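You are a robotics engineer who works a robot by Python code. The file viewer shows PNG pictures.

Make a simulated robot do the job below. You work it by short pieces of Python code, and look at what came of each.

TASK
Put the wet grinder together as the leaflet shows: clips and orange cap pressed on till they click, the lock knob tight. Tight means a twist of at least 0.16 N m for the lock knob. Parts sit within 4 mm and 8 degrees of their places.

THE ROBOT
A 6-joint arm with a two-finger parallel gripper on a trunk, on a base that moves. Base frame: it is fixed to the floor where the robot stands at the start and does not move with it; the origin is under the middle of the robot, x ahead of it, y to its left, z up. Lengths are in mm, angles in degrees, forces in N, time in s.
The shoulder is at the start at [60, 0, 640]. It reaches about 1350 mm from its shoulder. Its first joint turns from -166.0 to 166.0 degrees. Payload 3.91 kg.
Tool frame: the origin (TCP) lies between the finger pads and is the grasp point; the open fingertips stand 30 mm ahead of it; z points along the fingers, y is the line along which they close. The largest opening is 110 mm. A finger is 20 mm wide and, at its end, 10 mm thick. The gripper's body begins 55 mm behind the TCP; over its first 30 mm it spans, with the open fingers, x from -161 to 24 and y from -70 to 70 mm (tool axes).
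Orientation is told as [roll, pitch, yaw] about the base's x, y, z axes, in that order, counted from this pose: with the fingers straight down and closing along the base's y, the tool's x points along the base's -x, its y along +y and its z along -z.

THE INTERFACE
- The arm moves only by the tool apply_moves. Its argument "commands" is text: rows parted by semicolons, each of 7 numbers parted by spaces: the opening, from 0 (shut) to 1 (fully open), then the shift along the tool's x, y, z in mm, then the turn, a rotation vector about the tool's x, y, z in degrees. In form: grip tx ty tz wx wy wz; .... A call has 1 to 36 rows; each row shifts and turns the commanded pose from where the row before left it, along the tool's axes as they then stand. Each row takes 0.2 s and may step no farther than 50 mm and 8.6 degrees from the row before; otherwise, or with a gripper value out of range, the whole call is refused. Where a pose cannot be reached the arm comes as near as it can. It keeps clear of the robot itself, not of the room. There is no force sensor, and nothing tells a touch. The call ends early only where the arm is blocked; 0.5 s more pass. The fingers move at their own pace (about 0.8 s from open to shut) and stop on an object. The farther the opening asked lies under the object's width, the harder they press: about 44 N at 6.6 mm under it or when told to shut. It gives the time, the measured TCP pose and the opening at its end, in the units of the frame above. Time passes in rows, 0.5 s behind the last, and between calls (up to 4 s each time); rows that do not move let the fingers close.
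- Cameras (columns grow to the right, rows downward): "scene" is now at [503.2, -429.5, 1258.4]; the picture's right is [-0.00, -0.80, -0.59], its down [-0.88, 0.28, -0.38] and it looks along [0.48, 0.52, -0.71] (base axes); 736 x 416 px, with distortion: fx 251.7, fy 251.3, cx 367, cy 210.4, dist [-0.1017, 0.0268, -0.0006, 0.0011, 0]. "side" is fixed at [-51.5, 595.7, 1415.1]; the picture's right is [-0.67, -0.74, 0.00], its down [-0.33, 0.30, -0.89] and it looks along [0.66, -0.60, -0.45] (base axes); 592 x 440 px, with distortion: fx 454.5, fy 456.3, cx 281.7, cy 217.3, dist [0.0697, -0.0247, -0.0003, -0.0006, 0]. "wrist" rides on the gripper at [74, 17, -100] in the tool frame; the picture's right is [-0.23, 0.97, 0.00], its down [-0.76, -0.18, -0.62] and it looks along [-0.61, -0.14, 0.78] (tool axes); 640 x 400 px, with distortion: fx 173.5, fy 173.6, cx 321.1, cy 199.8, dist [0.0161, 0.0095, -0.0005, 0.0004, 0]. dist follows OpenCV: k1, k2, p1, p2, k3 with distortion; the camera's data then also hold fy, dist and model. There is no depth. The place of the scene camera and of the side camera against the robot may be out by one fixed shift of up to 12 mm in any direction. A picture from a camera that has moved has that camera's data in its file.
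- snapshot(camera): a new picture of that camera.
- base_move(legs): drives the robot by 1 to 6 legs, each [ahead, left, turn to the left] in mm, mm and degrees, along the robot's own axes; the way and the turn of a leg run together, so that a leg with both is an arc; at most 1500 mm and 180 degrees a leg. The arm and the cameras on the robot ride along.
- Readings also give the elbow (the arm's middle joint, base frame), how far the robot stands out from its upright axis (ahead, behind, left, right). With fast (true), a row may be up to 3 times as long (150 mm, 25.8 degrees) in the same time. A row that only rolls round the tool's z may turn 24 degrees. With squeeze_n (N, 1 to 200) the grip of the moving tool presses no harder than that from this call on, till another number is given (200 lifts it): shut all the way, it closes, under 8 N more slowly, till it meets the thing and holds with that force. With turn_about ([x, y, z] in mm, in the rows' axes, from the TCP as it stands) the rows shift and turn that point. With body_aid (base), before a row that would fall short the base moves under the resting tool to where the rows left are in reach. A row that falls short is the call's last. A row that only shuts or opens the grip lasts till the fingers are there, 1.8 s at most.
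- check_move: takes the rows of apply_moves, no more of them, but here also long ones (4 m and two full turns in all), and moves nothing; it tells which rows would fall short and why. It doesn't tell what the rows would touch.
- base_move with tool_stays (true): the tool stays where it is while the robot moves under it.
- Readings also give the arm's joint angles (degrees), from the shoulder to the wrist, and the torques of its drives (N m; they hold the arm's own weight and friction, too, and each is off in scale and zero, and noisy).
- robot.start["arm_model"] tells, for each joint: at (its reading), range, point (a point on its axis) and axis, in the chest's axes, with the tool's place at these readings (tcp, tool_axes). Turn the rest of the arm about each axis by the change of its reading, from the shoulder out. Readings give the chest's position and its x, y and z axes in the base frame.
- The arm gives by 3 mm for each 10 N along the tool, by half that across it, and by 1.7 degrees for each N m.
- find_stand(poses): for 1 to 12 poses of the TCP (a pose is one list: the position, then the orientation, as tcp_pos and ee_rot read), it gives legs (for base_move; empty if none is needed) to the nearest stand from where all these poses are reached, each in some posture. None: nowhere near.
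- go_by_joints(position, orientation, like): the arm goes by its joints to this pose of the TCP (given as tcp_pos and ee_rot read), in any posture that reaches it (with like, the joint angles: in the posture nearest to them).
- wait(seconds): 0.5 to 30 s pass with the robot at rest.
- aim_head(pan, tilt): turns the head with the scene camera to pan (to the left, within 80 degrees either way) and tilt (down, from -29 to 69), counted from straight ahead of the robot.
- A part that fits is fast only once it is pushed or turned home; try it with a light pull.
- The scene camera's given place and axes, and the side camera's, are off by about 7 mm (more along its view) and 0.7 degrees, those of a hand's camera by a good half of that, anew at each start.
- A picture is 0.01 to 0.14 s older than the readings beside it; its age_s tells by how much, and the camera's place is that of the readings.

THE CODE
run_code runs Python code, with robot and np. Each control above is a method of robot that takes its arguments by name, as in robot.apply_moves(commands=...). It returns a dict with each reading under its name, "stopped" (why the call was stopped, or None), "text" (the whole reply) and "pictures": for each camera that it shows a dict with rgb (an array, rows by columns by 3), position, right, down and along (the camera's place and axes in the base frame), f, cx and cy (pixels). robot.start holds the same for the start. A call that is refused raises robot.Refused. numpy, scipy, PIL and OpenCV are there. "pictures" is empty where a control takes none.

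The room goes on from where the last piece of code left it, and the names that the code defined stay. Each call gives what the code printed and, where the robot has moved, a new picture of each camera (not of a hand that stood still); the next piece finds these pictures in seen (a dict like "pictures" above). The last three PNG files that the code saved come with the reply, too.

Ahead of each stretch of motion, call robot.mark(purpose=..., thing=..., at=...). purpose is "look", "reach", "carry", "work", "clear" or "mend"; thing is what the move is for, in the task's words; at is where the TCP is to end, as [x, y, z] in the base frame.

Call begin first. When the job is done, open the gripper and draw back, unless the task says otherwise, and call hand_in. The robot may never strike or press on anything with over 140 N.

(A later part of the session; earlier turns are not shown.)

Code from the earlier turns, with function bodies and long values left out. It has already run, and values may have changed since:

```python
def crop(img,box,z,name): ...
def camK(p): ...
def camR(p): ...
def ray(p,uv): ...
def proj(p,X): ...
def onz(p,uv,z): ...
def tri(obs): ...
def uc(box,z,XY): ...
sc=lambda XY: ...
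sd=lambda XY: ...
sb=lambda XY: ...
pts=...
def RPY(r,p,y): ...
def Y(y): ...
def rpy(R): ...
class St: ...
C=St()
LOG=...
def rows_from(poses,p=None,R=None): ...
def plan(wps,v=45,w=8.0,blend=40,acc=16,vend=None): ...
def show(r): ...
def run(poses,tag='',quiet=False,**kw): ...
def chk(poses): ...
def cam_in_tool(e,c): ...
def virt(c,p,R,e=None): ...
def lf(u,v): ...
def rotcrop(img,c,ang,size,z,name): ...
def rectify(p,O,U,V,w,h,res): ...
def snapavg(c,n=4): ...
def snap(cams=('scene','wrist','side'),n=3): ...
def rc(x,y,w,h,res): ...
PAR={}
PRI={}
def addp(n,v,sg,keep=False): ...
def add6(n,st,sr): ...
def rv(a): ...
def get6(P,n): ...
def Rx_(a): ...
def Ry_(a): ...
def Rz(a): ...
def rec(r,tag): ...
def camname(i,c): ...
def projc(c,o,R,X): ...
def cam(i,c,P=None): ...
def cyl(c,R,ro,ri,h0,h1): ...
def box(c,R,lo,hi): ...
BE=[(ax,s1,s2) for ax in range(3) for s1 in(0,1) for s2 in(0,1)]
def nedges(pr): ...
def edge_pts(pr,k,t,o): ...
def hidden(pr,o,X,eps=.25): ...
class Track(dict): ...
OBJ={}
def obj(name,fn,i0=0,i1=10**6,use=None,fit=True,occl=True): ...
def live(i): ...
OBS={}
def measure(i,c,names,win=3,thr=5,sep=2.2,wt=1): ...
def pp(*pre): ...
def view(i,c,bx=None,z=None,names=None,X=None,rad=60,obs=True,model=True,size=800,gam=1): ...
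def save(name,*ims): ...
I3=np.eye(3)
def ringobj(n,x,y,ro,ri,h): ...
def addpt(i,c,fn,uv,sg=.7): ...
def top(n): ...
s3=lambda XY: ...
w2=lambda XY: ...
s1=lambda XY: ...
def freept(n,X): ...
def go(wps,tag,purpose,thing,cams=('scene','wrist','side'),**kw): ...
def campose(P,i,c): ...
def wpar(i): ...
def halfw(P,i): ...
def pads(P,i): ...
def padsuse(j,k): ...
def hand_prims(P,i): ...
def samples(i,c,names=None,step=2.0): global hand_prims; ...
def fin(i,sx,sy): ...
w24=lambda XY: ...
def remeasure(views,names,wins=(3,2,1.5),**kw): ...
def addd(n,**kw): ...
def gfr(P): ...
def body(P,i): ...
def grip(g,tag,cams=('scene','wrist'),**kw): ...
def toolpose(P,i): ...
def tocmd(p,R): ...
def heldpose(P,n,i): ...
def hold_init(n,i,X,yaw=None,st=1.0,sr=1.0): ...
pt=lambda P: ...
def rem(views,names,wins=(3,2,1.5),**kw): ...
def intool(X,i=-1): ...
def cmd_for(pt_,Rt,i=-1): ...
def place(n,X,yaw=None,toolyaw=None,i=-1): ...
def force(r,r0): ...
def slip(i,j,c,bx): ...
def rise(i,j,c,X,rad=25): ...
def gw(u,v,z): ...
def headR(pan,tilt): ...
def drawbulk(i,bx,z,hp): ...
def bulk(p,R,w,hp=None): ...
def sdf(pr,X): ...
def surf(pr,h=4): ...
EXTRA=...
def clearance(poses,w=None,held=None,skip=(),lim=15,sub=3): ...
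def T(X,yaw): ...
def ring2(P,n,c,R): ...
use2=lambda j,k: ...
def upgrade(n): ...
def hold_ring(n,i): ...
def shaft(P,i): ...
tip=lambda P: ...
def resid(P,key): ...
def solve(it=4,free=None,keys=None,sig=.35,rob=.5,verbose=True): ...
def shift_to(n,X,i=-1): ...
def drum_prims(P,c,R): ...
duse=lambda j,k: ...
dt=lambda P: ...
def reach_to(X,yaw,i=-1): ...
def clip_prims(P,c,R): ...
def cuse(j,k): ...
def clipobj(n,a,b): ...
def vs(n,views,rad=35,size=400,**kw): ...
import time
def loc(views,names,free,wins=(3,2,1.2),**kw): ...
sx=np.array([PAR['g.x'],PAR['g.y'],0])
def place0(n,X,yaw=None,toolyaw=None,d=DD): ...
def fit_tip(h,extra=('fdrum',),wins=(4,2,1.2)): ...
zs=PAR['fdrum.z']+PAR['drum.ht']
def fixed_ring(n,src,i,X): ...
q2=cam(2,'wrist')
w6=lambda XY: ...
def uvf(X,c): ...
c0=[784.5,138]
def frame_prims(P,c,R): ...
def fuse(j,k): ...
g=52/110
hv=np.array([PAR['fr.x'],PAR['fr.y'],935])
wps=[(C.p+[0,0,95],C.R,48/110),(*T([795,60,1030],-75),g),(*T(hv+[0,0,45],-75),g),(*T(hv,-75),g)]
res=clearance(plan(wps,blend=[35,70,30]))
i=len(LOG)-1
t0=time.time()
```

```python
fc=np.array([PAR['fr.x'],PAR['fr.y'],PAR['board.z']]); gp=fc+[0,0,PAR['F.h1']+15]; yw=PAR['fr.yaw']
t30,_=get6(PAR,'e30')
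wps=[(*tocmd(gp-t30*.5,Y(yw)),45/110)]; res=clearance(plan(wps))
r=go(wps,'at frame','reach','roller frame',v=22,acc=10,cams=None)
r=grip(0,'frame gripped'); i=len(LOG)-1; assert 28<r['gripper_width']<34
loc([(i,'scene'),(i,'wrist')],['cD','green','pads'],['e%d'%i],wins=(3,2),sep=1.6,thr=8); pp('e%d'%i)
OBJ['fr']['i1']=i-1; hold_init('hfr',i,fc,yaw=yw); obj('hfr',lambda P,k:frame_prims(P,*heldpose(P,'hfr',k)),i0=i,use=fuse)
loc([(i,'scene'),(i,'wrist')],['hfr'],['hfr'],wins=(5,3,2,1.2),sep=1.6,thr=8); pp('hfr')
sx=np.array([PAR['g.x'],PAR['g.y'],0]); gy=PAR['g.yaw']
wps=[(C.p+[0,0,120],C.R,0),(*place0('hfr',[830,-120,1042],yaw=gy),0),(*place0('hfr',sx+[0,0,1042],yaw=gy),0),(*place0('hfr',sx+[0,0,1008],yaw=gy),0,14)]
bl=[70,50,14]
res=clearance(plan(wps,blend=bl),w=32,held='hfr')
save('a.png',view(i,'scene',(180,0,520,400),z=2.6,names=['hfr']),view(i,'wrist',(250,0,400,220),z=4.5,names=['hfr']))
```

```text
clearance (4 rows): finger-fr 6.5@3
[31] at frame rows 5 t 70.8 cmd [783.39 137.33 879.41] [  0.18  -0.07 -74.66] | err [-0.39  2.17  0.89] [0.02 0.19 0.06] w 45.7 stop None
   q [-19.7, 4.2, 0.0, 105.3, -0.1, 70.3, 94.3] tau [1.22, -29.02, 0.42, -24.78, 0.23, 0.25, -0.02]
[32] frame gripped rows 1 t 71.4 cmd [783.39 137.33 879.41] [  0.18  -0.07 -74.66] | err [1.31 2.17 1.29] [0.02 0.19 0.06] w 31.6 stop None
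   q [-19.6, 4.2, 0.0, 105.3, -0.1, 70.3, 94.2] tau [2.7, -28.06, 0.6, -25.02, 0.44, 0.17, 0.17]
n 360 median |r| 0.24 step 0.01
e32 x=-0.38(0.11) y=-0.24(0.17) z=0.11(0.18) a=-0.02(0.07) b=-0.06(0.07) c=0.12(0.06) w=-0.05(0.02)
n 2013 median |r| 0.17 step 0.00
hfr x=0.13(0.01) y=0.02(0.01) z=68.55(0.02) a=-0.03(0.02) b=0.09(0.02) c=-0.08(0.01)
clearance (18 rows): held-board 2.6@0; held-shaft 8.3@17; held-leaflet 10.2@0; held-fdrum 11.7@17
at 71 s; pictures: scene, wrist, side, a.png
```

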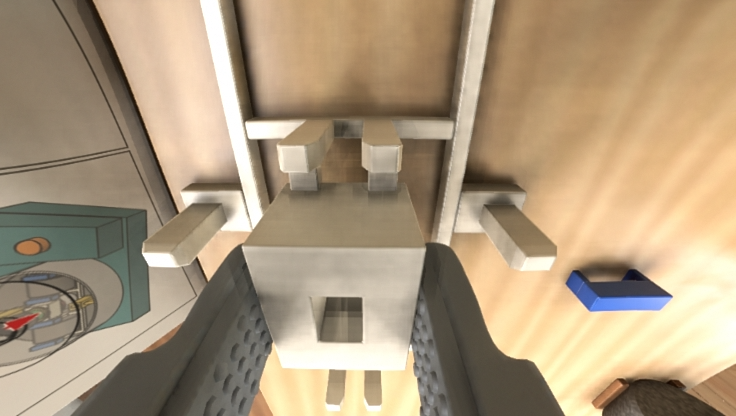

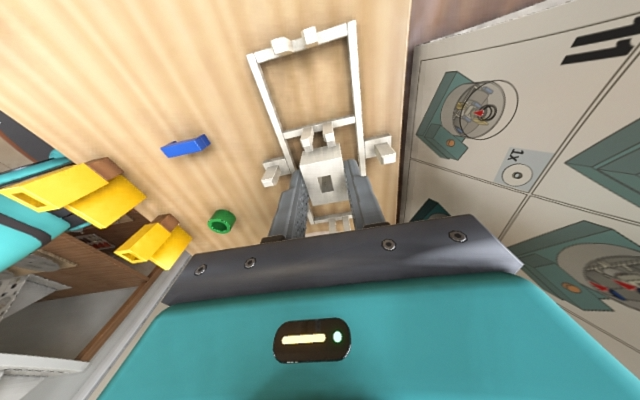

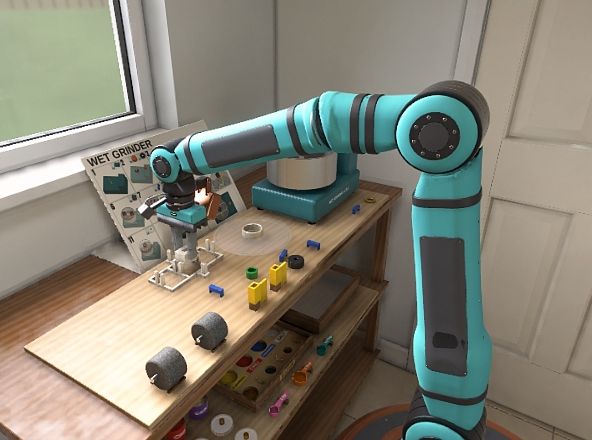

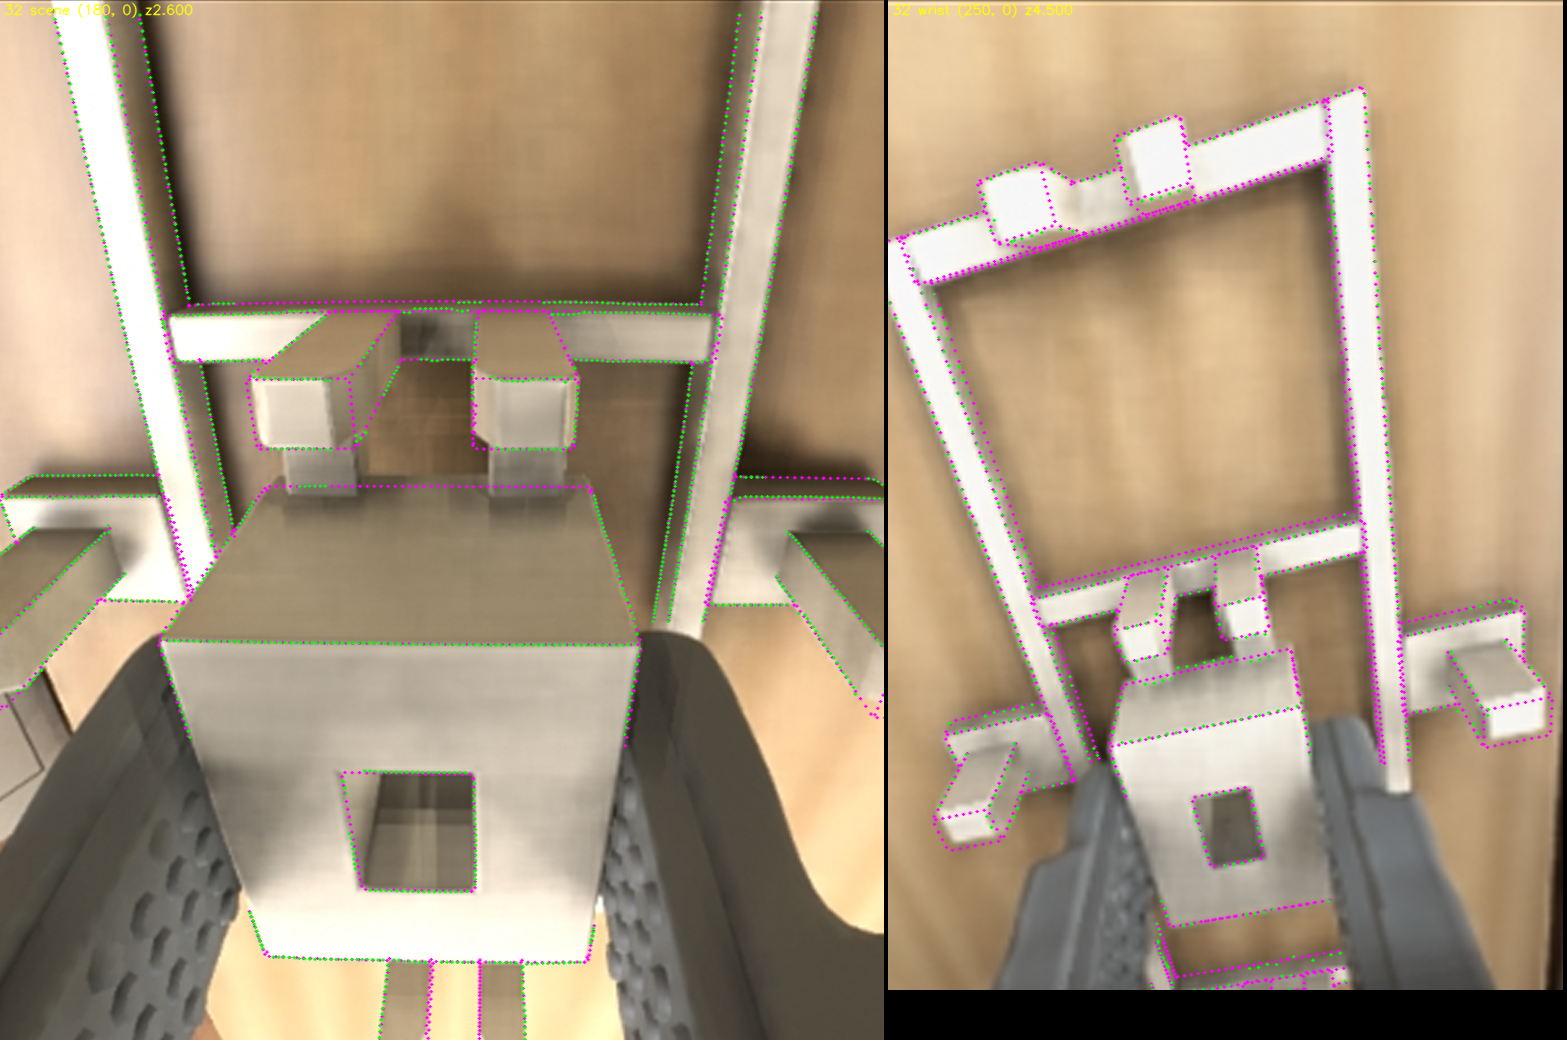

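```python
PAR['F.h0']=26.3;PRI['F.h0']=(26.3,1)
r=go(wps,'frame over shaft','carry','roller frame',blend=bl); i=len(LOG)-1
def fit_h(h,targets,wins=(3,2,1.2),thr=5,sep=1.5,more=()):
    i=len(LOG)-1; loc([(i,'scene'),(i,'wrist')],[h,'pads',*targets],['e%d'%i,h,*more],wins=wins,sep=sep,thr=thr); pp('e%d'%i,h)
    c,R=heldpose(PAR,h,i); return c,R
def rel(c,R,X,yaw):
    d=Rz(yaw).T@(c-X); M=Rz(yaw).T@R; print('held - target (u,v,z)',d,'tilt',M[:2,2]*57.3,'yaw %.2f'%np.degrees(np.arctan2(M[1,0],M[0,0])))
c,R=fit_h('hfr',['fdrum','fred','shaft']); rel(c,R,sx,gy)
save('a.png',view(i,'scene',(140,0,560,416),z=2.3,names=['hfr','fdrum','fred','shaft']),view(i,'wrist',(190,0,460,230),z=3.2,names=['hfr','fdrum','fred','shaft']))
```

```text
[33] frame over shaft rows 18 t 76.3 cmd [ 862.61 -321.53 1076.95] [  0.15  -0.15 -74.54] | err [ 0.99  0.83 -0.55] [ 0.18  0.31 -0.06] w 31.6 stop None
   q [20.5, 11.5, 0.0, 75.4, 0.0, 92.9, 54.1] tau [1.38, -37.56, 0.59, -25.83, 0.48, 0.27, -0.04]
n 4800 median |r| 0.20 step 0.02
e33 x=0.47(0.11) y=-0.07(0.16) z=0.53(0.04) a=0.18(0.06) b=-0.00(0.04) c=-0.11(0.08) w=-0.05(0.02)
hfr x=0.12(0.01) y=0.02(0.01) z=68.53(0.01) a=-0.00(0.01) b=0.07(0.01) c=-0.10(0.01)
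held - target (u,v,z) [  -0.06    0.3  1008.55] tilt [ 0.16 -0.02] yaw -0.12
at 76 s; pictures: scene, wrist, side, a.png
```

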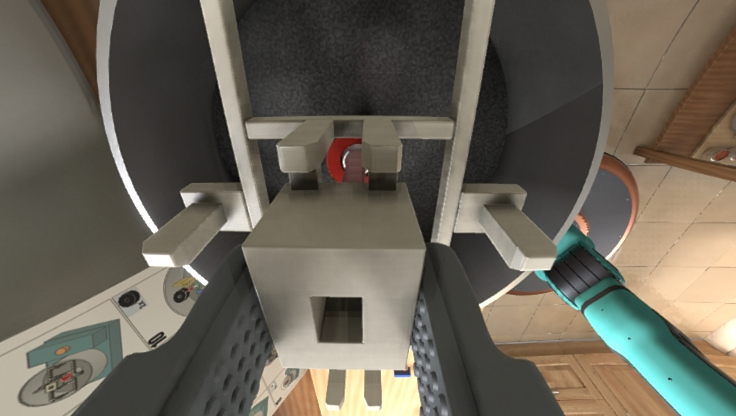

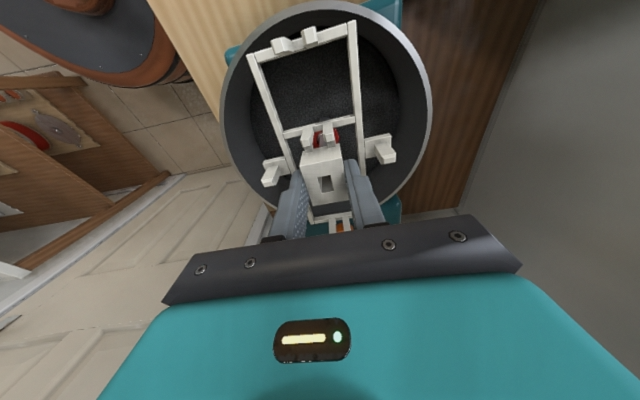

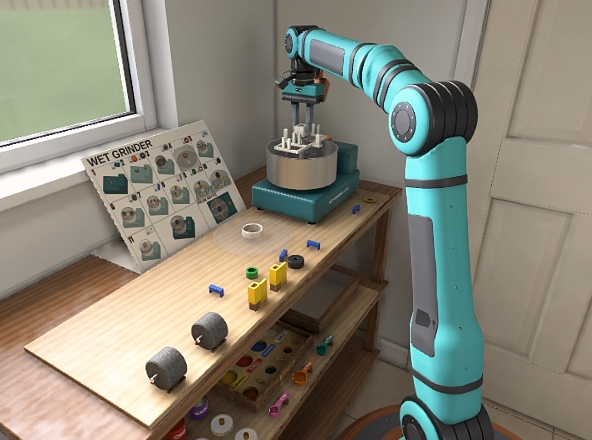

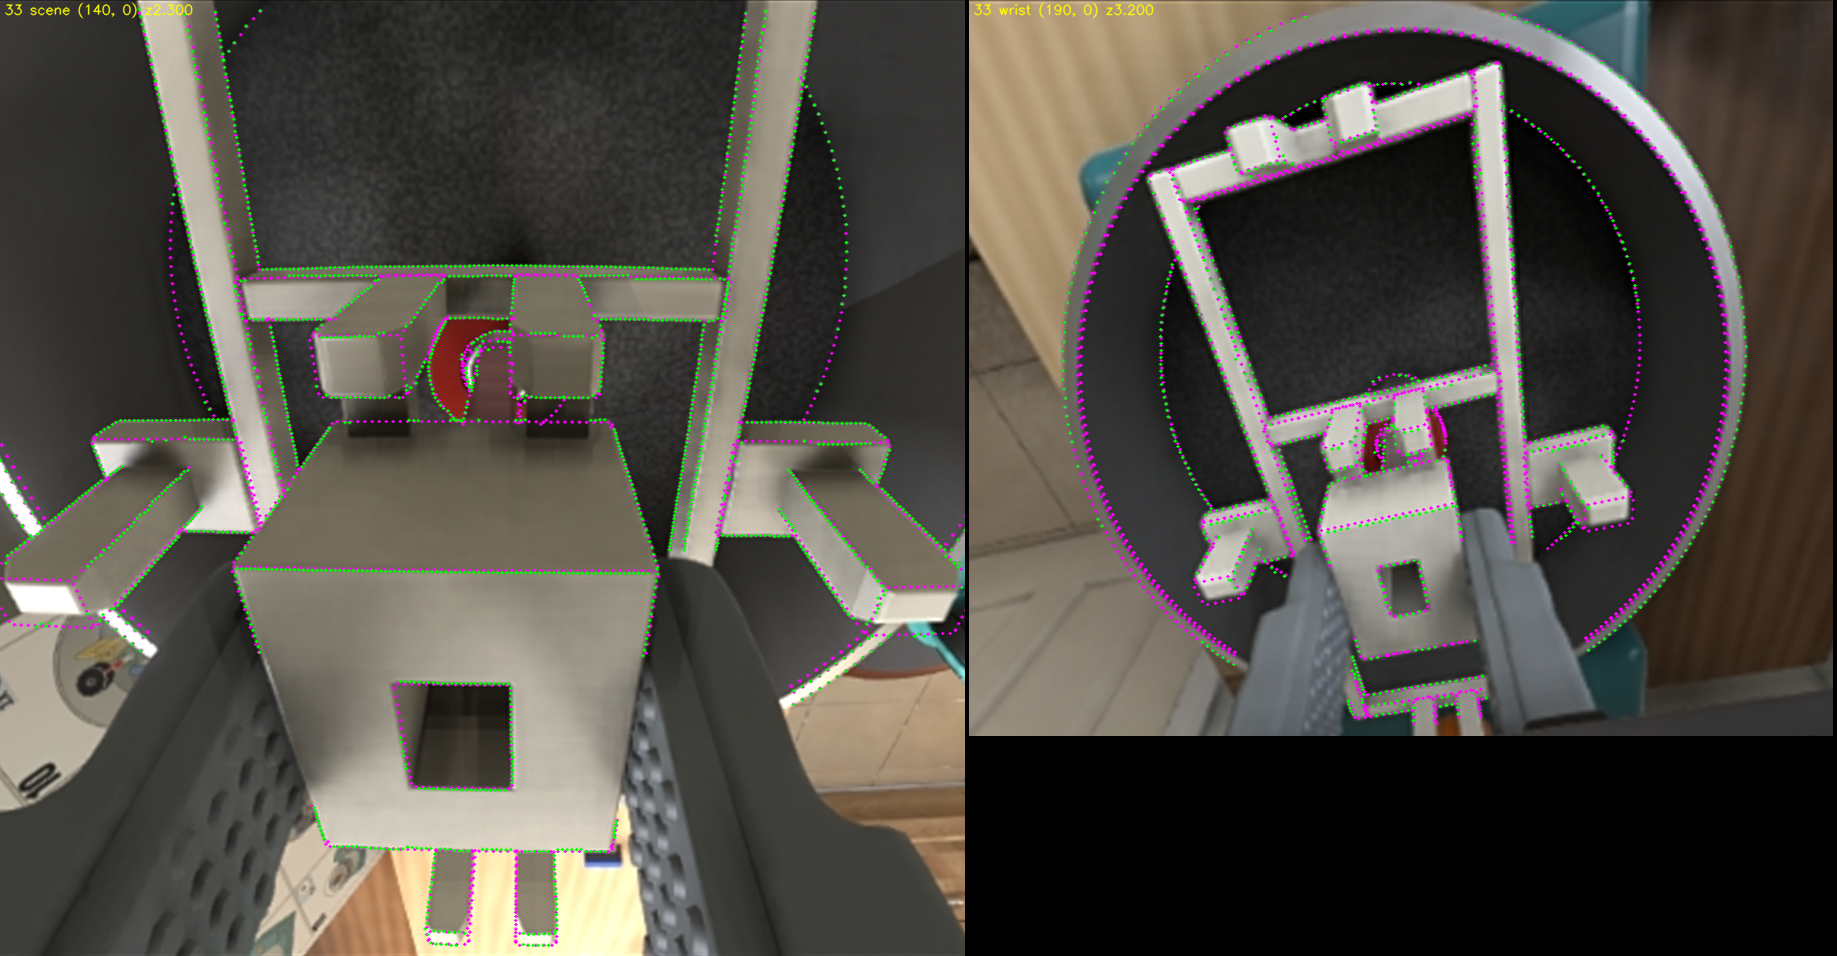

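```python
r0=r
p1=shift_to('hfr',sx+[0,0,998]);p2=shift_to('hfr',sx+[0,0,986]);p3=shift_to('hfr',sx+[0,0,975])
r=go([(p1,C.R,0,7),(p2,C.R,0,9),(p3,C.R,0,6)],'frame on flat','carry','roller frame',v=10,acc=6,blend=[2,2]); force(r,r0); i=len(LOG)-1
c,R=fit_h('hfr',['fdrum','fred','shaft']); rel(c,R,sx,gy)
save('a.png',view(i,'scene',(240,130,440,380),z=3.5,names=['fred','shaft']),view(i,'wrist',(290,115,360,215),z=9,names=['fred','shaft']))
```

```text
[34] frame on flat rows 6 t 78.0 cmd [ 862.45 -321.68 1043.4 ] [  0.15  -0.15 -74.54] | err [1.45 2.98 1.7 ] [ 0.21  0.21 -0.06] w 31.6 stop None
   q [20.6, 11.1, 0.0, 79.5, 0.0, 89.2, 54.0] tau [1.35, -36.85, 0.08, -25.37, 0.03, 0.26, 0.07]
   force up: elbow 0.8 N, shoulder 1.0 N
n 6941 median |r| 0.21 step 0.03
e34 x=0.22(0.08) y=-0.13(0.09) z=0.74(0.03) a=0.19(0.04) b=-0.02(0.03) c=-0.11(0.08) w=-0.06(0.02)
hfr x=0.11(0.01) y=0.02(0.01) z=68.52(0.01) a=0.01(0.01) b=0.06(0.01) c=-0.10(0.01)
held - target (u,v,z) [  0.01  -0.23 975.23] tilt [ 0.15 -0.03] yaw -0.12
at 78 s; pictures: scene, wrist, side, a.png
```

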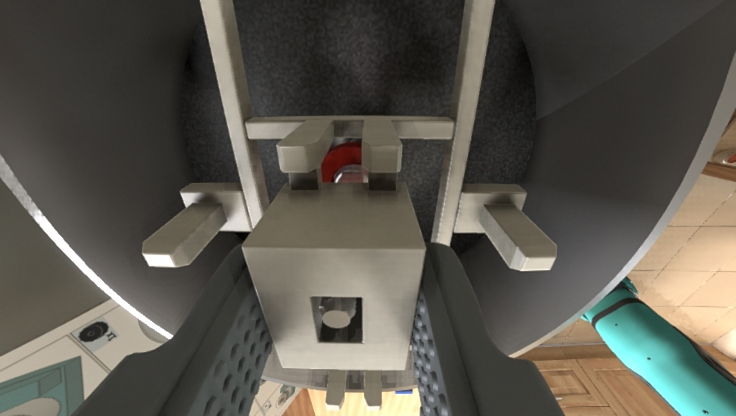

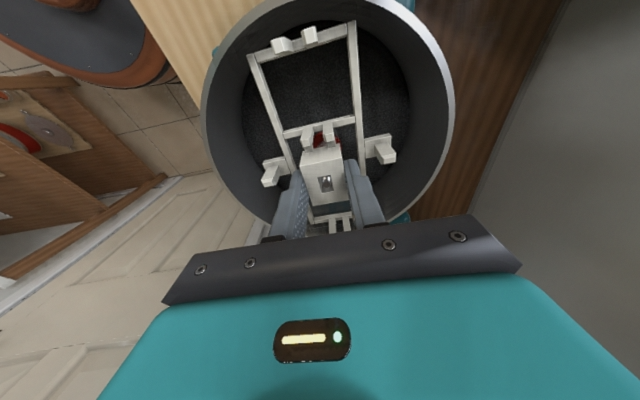

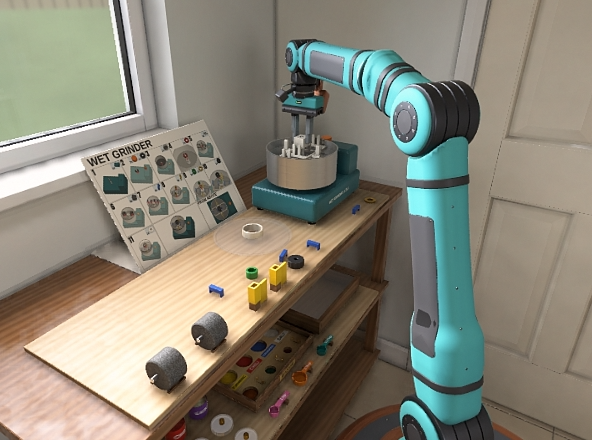

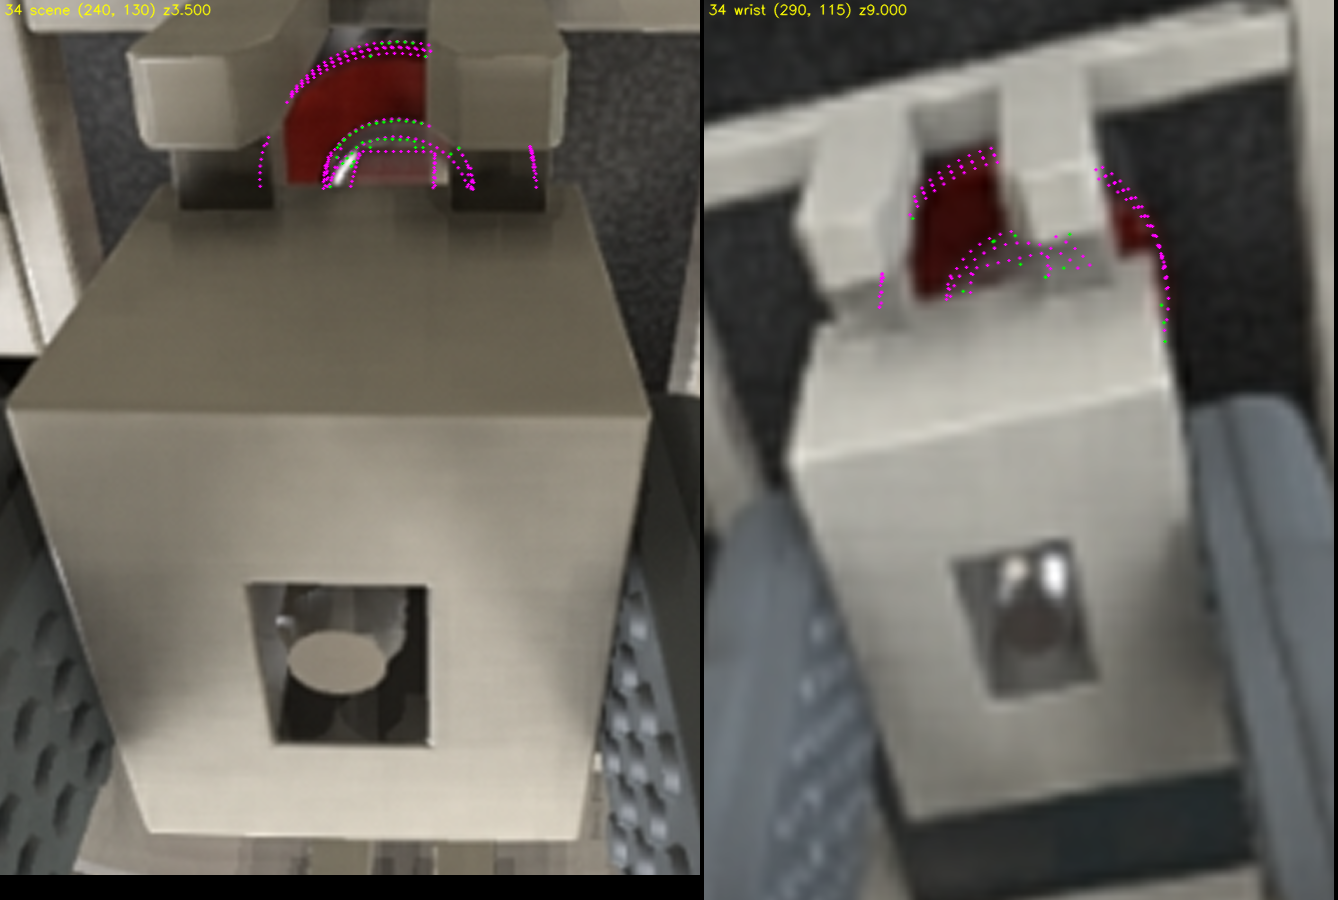

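```python
p3=shift_to('hfr',sx+[0,0,933.5])
r=go([(p3,C.R,0)],'frame down','carry','roller frame',v=14,acc=6); force(r,r0); i=len(LOG)-1
PRI['e%d.z'%i]=(0,2)
c,R=fit_h('hfr',['fdrum','shaft']); rel(c,R,sx,gy)
```

```text
[35] frame down rows 5 t 79.2 cmd [ 862.81 -321.63 1001.67] [  0.15  -0.15 -74.54] | err [-0.01  3.13  1.73] [ 0.21  0.21 -0.06] w 31.6 stop None
   q [20.6, 11.0, 0.0, 83.9, 0.0, 84.9, 54.0] tau [1.82, -36.47, 1.3, -24.47, 0.15, 0.1, 0.05]
   force up: elbow 2.5 N, shoulder 1.5 N
n 8891 median |r| 0.21 step 0.02
e35 x=-0.19(0.03) y=0.59(0.07) z=1.84(0.06) a=-0.02(0.05) b=0.01(0.03) c=-0.04(0.08) w=-0.09(0.02)
hfr x=0.11(0.01) y=0.02(0.01) z=68.52(0.01) a=0.01(0.01) b=0.06(0.01) c=-0.10(0.01)
held - target (u,v,z) [ -0.58  -0.31 934.6 ] tilt [-0.04  0.05] yaw -0.05
at 79 s; pictures: scene, wrist, side
```

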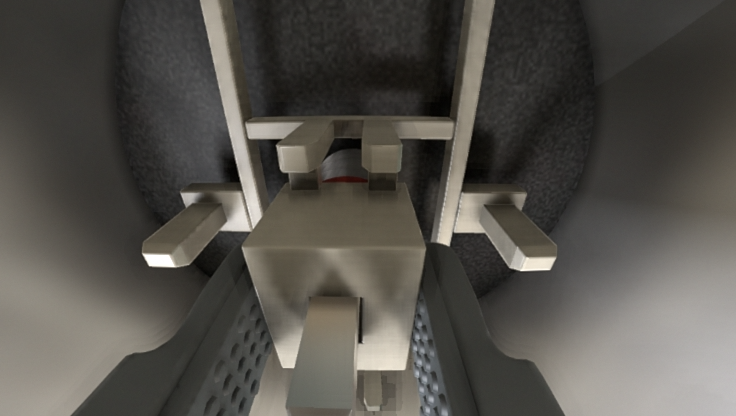

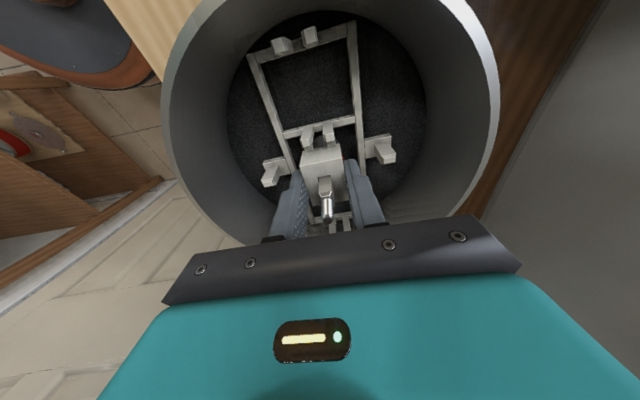

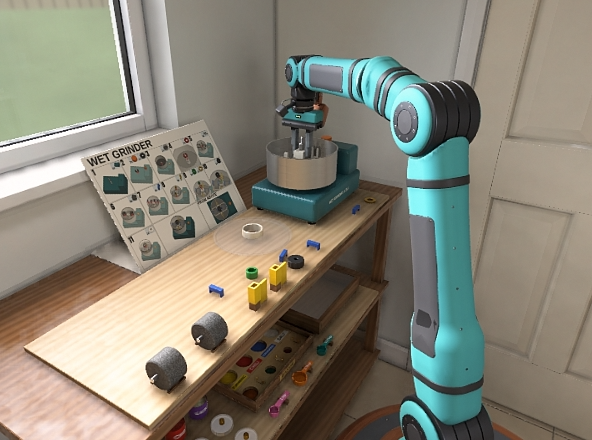

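```python
robot.mark(purpose='clear',thing='roller frame',at=C.p.tolist())
r=run([(C.p+[0,0,1],C.R,48/110)],'frame released'); snap(); i=len(LOG)-1
OBJ['hfr']['i1']=i-1; addd('ffr',x=(c[0],1),y=(c[1],1),z=(c[2],2),yaw=(gy,3),a=(0,2),b=(0,2))
def ffpose(P): return np.array([P['ffr.x'],P['ffr.y'],P['ffr.z']]),Rz(P['ffr.yaw'])@rv([P['ffr.a'],P['ffr.b'],0])
obj('ffr',lambda P,k:frame_prims(P,*ffpose(P)),i0=i,use=fuse)
loc([(i,'scene'),(i,'wrist')],['ffr','pads','shaft','fdrum'],['e%d'%i,'ffr'],sep=1.5); pp('e%d'%i,'ffr')
qs=cam(0,'side')
print('axle1 -u end',tri([(qs,sb((792,702))),(cam(18,'wrist'),w24((255,185)))]))
print('axle2 -u end',onz(qs,sb((563,907)),845))
print('axle near +u end',tri([(cam(30,'scene'),s3((1372,738))),(cam(0,'scene'),sc((232,612)))]))
print('far stone axle',tri([(qs,sb((563,907))),(cam(18,'wrist'),w24((255,185)))]),tri([(cam(0,'scene'),sc((153,652))),(cam(18,'wrist'),w24((403,352)))]))
save('a.png',view(i,'side',(135,300,240,400),z=9,model=False),view(18,'wrist',(65,65,245,235),z=5,model=False))
```

```text
[36] frame released rows 1 t 79.8 cmd [ 862.81 -321.63 1002.67] [  0.15  -0.15 -74.54] | err [1.79 0.83 1.53] [ 0.21  0.21 -0.06] w 47.7 stop None
   q [20.6, 11.1, 0.0, 83.8, 0.0, 84.9, 54.0] tau [1.16, -35.72, 0.18, -26.47, 0.25, 0.31, 0.11]
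n 2919 median |r| 0.22 step 0.01
e36 x=0.14(0.02) y=0.11(0.06) z=0.25(0.06) a=0.15(0.05) b=-0.10(0.03) c=0.01(0.08) w=-0.11(0.02)
ffr x=862.84(0.03) y=-321.28(0.04) z=934.68(0.06) yaw=-74.64(0.08) a=0.07(0.03) b=-0.08(0.06)
axle1 -u end (array([495.15, 335.53, 864.01]), array([45.59, 45.59]))
axle2 -u end [488.22 380.36 845.  ]
axle near +u end (array([543.6 , 210.86, 840.67]), array([1.4, 1.4]))
far stone axle (array([494.31, 377.2 , 838.72]), array([0.73, 0.73])) (array([513.4 , 317.67, 839.4 ]), array([0.92, 0.92]))
at 80 s; pictures: scene, wrist, side, a.png
```

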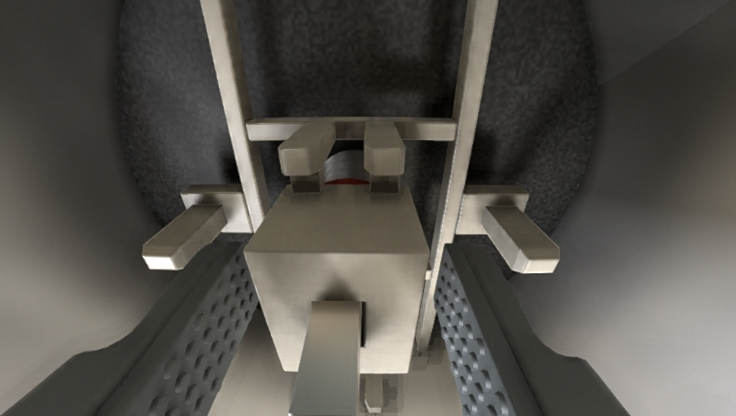

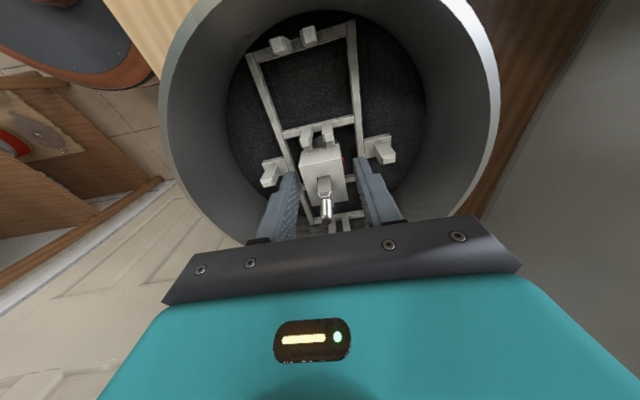

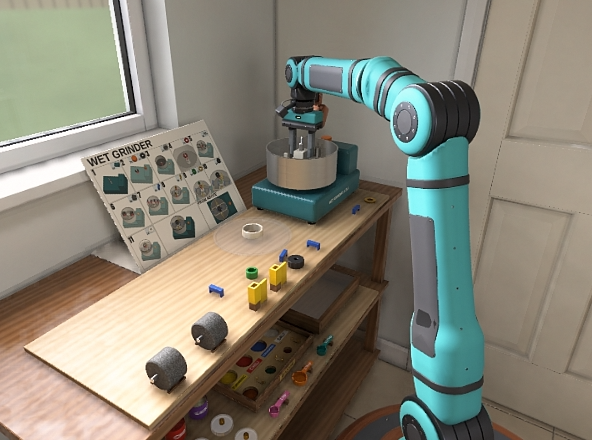

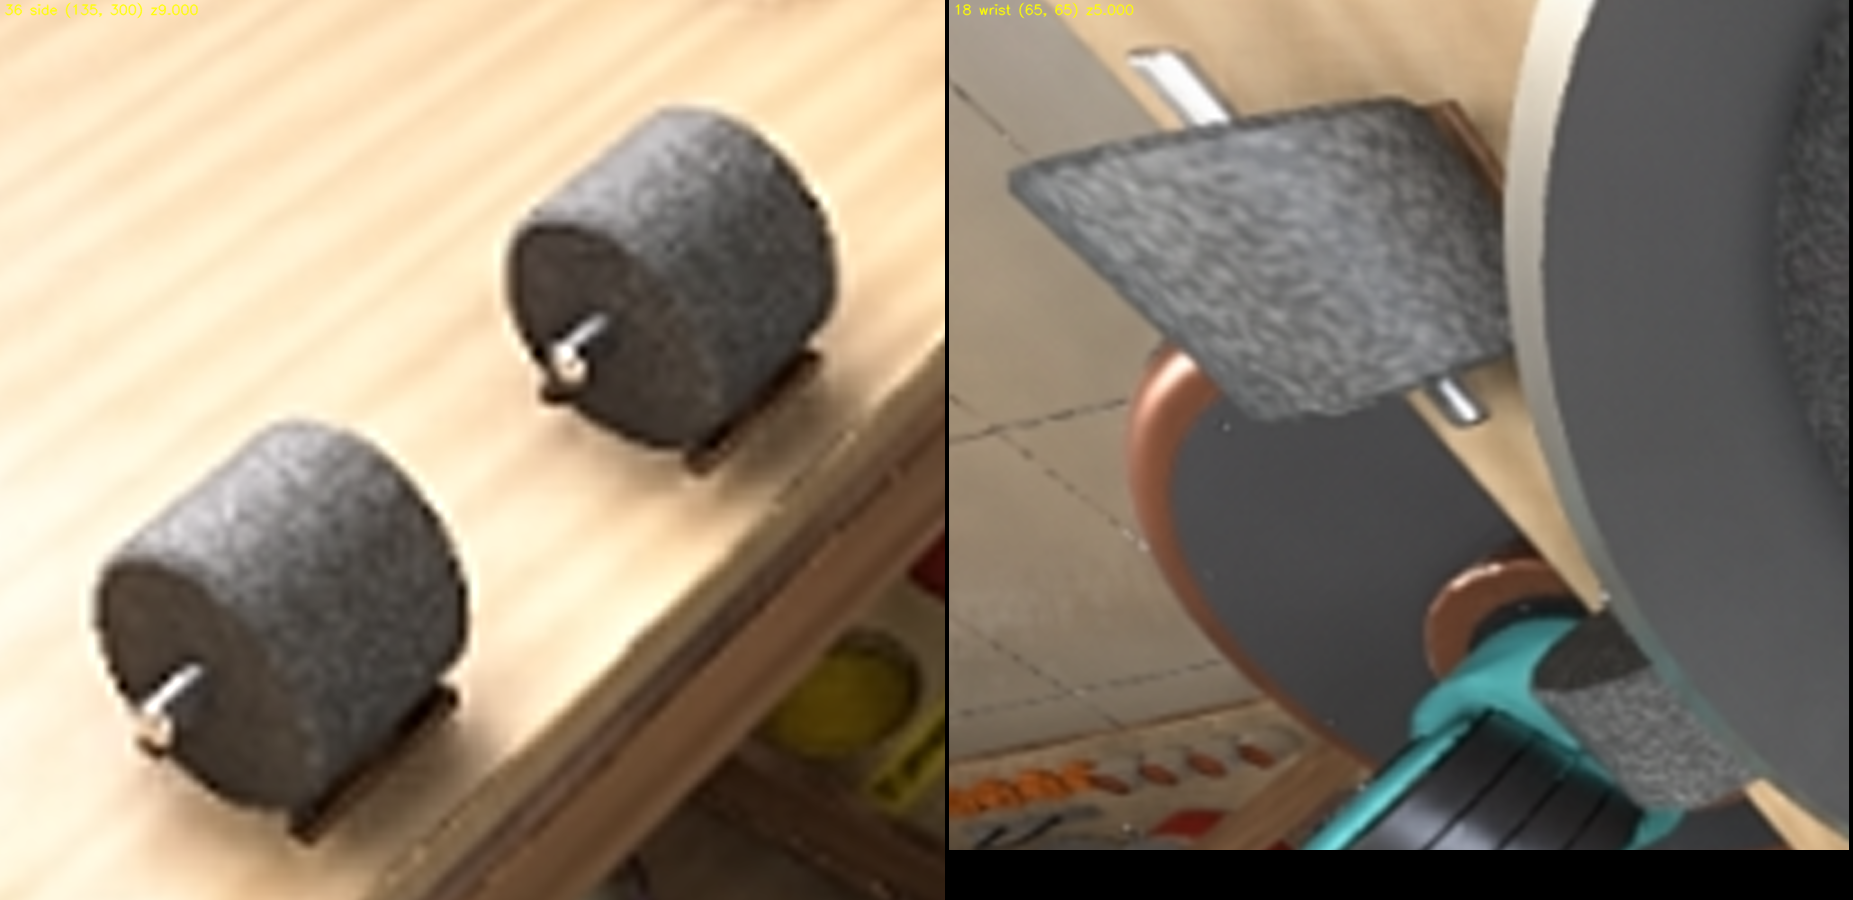

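```python
addd('S',r=(28,1.5),l=(21,1.5),al=(32,1.5),ar=(4,.5))
def stone_prims(P,c,R):
    Q=R@Ry_(90); return [cyl(c,Q,P['S.r'],0,-P['S.l'],P['S.l']),cyl(c,Q,P['S.ar'],0,P['S.l']-.3,P['S.al']),cyl(c,Q,P['S.ar'],0,-P['S.al'],-P['S.l']+.3)]
suse=lambda j,k:j==0 or k in(4,5) or (j==1 and k==0) or (j==2 and k==2)
def stoneobj(n,x,y):
    addd(n,x=(x,3),y=(y,3),yaw=(-74.7,2)); obj(n,lambda P,i:stone_prims(P,[P[n+'.x'],P[n+'.y'],P['board.z']+P['S.r']],Rz(P[n+'.yaw'])),use=suse)
stoneobj('s1',535.2,241.7);stoneobj('s2',503.8,347.5)
loc([(36,'side'),(30,'scene'),(18,'wrist'),(14,'scene'),(0,'scene')],['s1','s2'],['s1','s2','S'],wins=(4,3,2),sep=1.5); pp('s1','s2','S')
EXTRA['scrapers']=[box([570,75,811],Rz(-75),[-70,-15,0],[85,15,66])]
g=72/110; hv=np.array([PAR['s1.x'],PAR['s1.y'],925]); yw=PAR['s1.yaw']
wps=[(C.p+[0,0,80],C.R,48/110),(*T([570,185,1010],yw),g),(*T(hv+[0,0,45],yw),g),(*T(hv,yw),g)]
res=clearance(plan(wps,blend=[35,70,30])); assert all(v[0]>4 for k,v in res.items())
r=go(wps,'over stone1','reach','roller stone',blend=[35,70,30]); i=len(LOG)-1
loc([(i,'scene'),(i,'wrist')],['s1','s2','pads'],['s1','s2','S'],wins=(5,3,2),sep=1.5); loc([(i,'scene'),(i,'wrist')],['s1','s2','pads','cD','green'],['s1','s2','S','e%d'%i],wins=(3,2),sep=1.5); pp('s1','s2','S','e%d'%i)
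save('a.png',view(i,'scene',(200,40,520,416),z=2.5,names=['s1','s2']),view(i,'wrist',(230,0,420,220),z=4.2,names=['s1','s2']))
```

```text
n 572 median |r| 0.46 step 0.14
s1 x=533.71(0.14) y=240.96(0.12) yaw=-73.13(0.34)
s2 x=503.26(0.11) y=346.87(0.10) yaw=-75.30(0.22)
S r=28.28(0.04) l=20.36(0.09) al=31.42(0.19) ar=2.29(0.07)
clearance (21 rows): finger-ffr 7.8@1
[37] over stone1 rows 21 t 85.3 cmd [533.63 240.97 924.12] [  0.18  -0.07 -73.13] | err [0.97 2.53 2.88] [-0.01  0.29  0.03] w 71.6 stop None
   q [-42.9, -12.2, 0.0, 117.1, -0.2, 75.2, 116.1] tau [2.25, -12.53, 0.24, -24.55, 0.29, 0.26, 0.0]
n 1196 median |r| 0.53 step 0.04
n 1424 median |r| 0.37 step 0.09
s1 x=533.49(0.11) y=240.80(0.08) yaw=-72.86(0.11)
s2 x=503.77(0.09) y=347.22(0.07) yaw=-74.62(0.14)
S r=28.64(0.03) l=19.80(0.05) al=31.54(0.11) ar=1.98(0.04)
e37 x=0.58(0.16) y=0.56(0.12) z=0.78(0.13) a=-0.16(0.06) b=-0.03(0.09) c=0.08(0.06) w=-0.04(0.02)
at 85 s; pictures: scene, wrist, side, a.png
```

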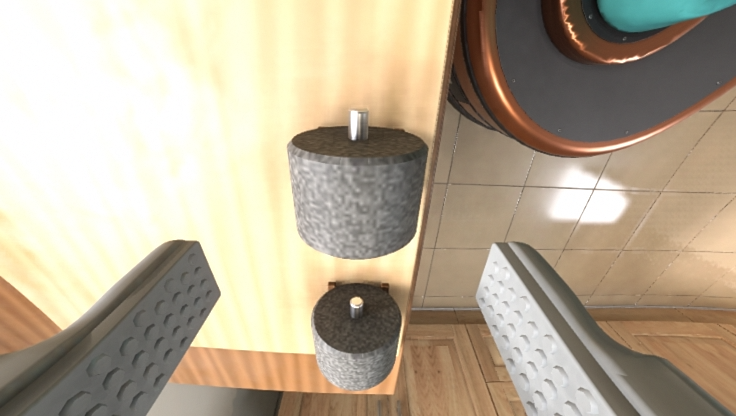

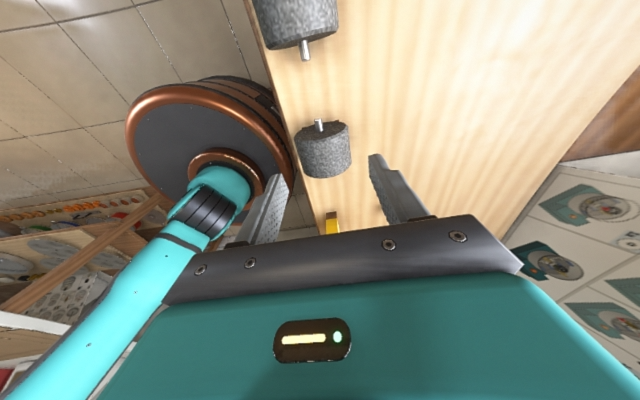

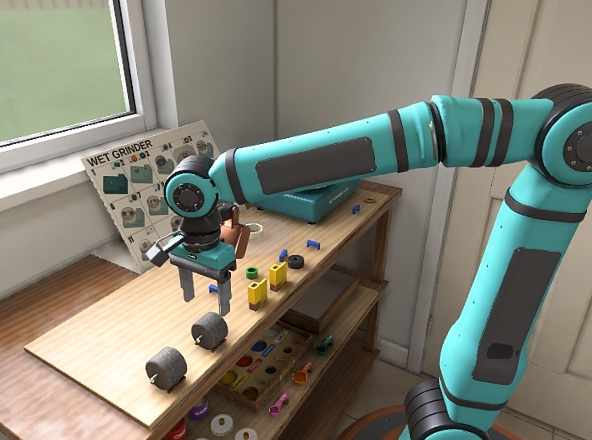

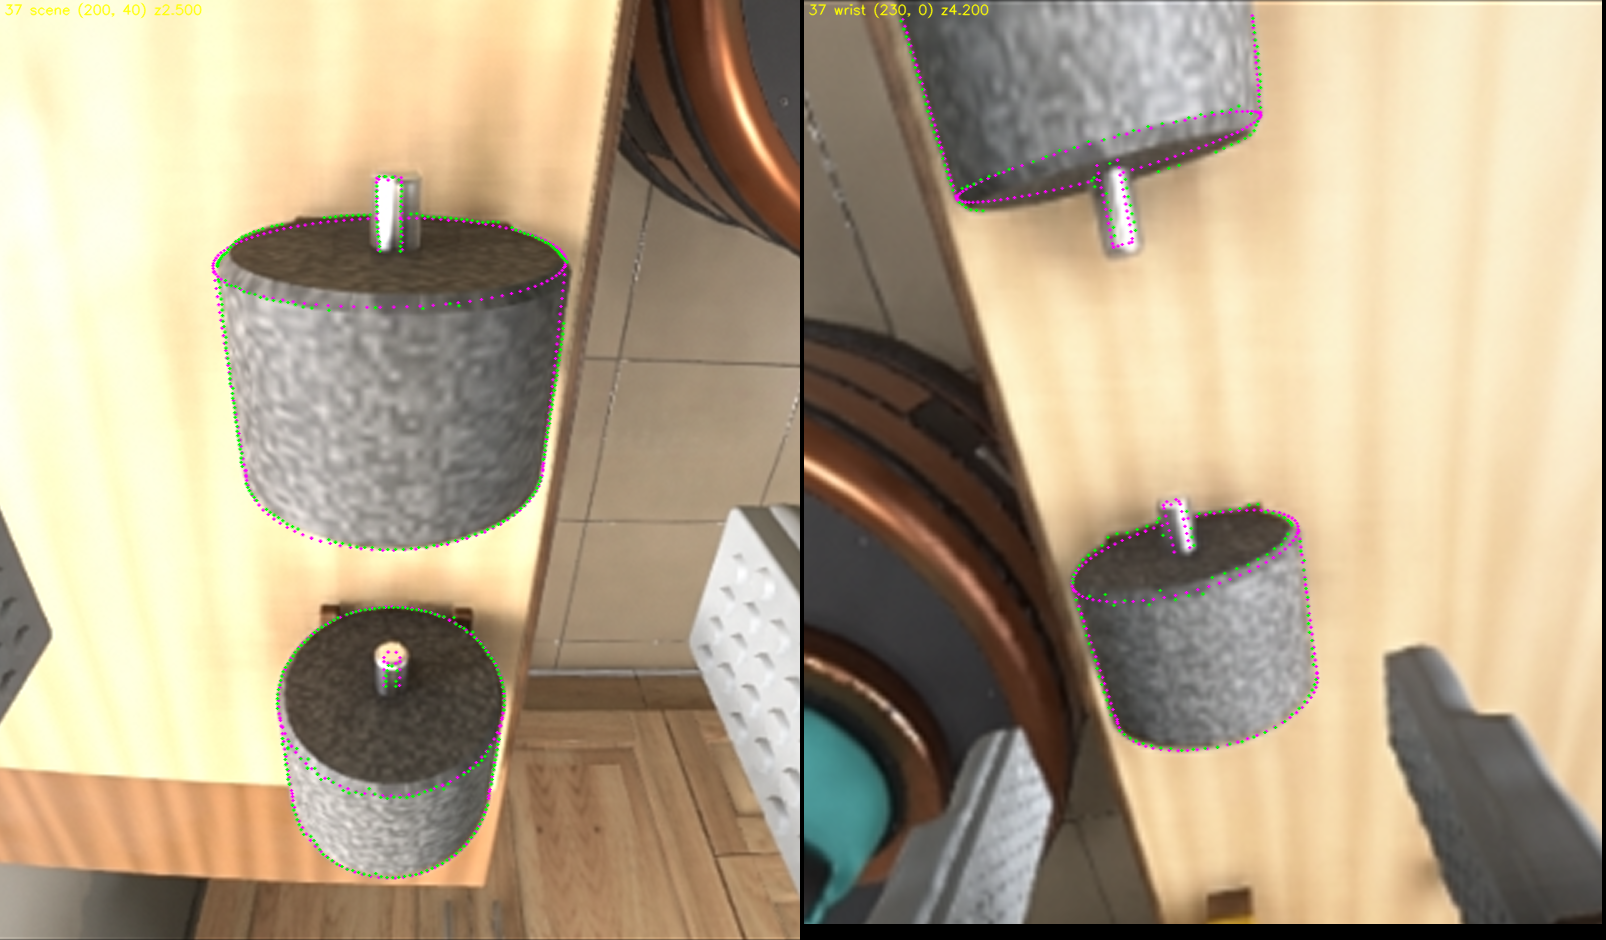

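```python
addd('S',r=(28.7,1),l=(19,1),al=(32,1),ar=(4,.03),re=(26.5,1),le=(21,1),dz=(0,.7))
def stone_prims(P,c,R):
    Q=R@Ry_(90); return [cyl(c,Q,P['S.r'],0,-P['S.l'],P['S.l']),cyl(c,Q,P['S.ar'],0,P['S.le']-.3,P['S.al']),cyl(c,Q,P['S.ar'],0,-P['S.al'],-P['S.le']+.3),cyl(c,Q,P['S.re'],0,-P['S.le'],P['S.le'])]
suse=lambda j,k:j==0 or (j in(1,2) and k in(4,5)) or (j==1 and k==0) or (j==2 and k==2) or (j==3 and k in(0,2))
for n in('s1','s2'):
    OBJ[n]['use']=suse; OBJ[n]['fn']=(lambda n:lambda P,i:stone_prims(P,[P[n+'.x'],P[n+'.y'],P['board.z']+P['S.r']+P['S.dz']],Rz(P[n+'.yaw'])))(n)
for k in [k for k in OBS if k[2] in('s1','s2')]: OBS.pop(k)
PAR['s1.yaw']=-74.6; PAR['s1.x']-=.5
loc([(37,'scene'),(37,'wrist'),(30,'scene'),(18,'wrist')],['s1','s2'],['s1','s2','S','e37'],wins=(2.5,2,1.5,1.2),sep=1.5); pp('s1','s2','S','e37')
save('a.png',view(37,'scene',(260,90,450,400),z=3.2,names=['s1','s2']),view(37,'wrist',(240,0,370,190),z=5.2,names=['s1','s2']))
```

```text
n 1224 median |r| 0.16 step 0.02
s1 x=533.08(0.12) y=240.44(0.06) yaw=-74.76(0.09)
s2 x=504.45(0.11) y=346.50(0.05) yaw=-74.81(0.10)
S r=28.80(0.03) l=19.00(0.04) al=31.89(0.06) ar=4.00(0.02) re=26.75(0.06) le=20.97(0.04) dz=0.20(0.09)
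e37 x=0.50(0.17) y=0.34(0.09) z=0.98(0.10) a=-0.23(0.05) b=-0.02(0.09) c=-0.21(0.05) w=-0.04(0.02)
at 85 s; pictures: a.png
```

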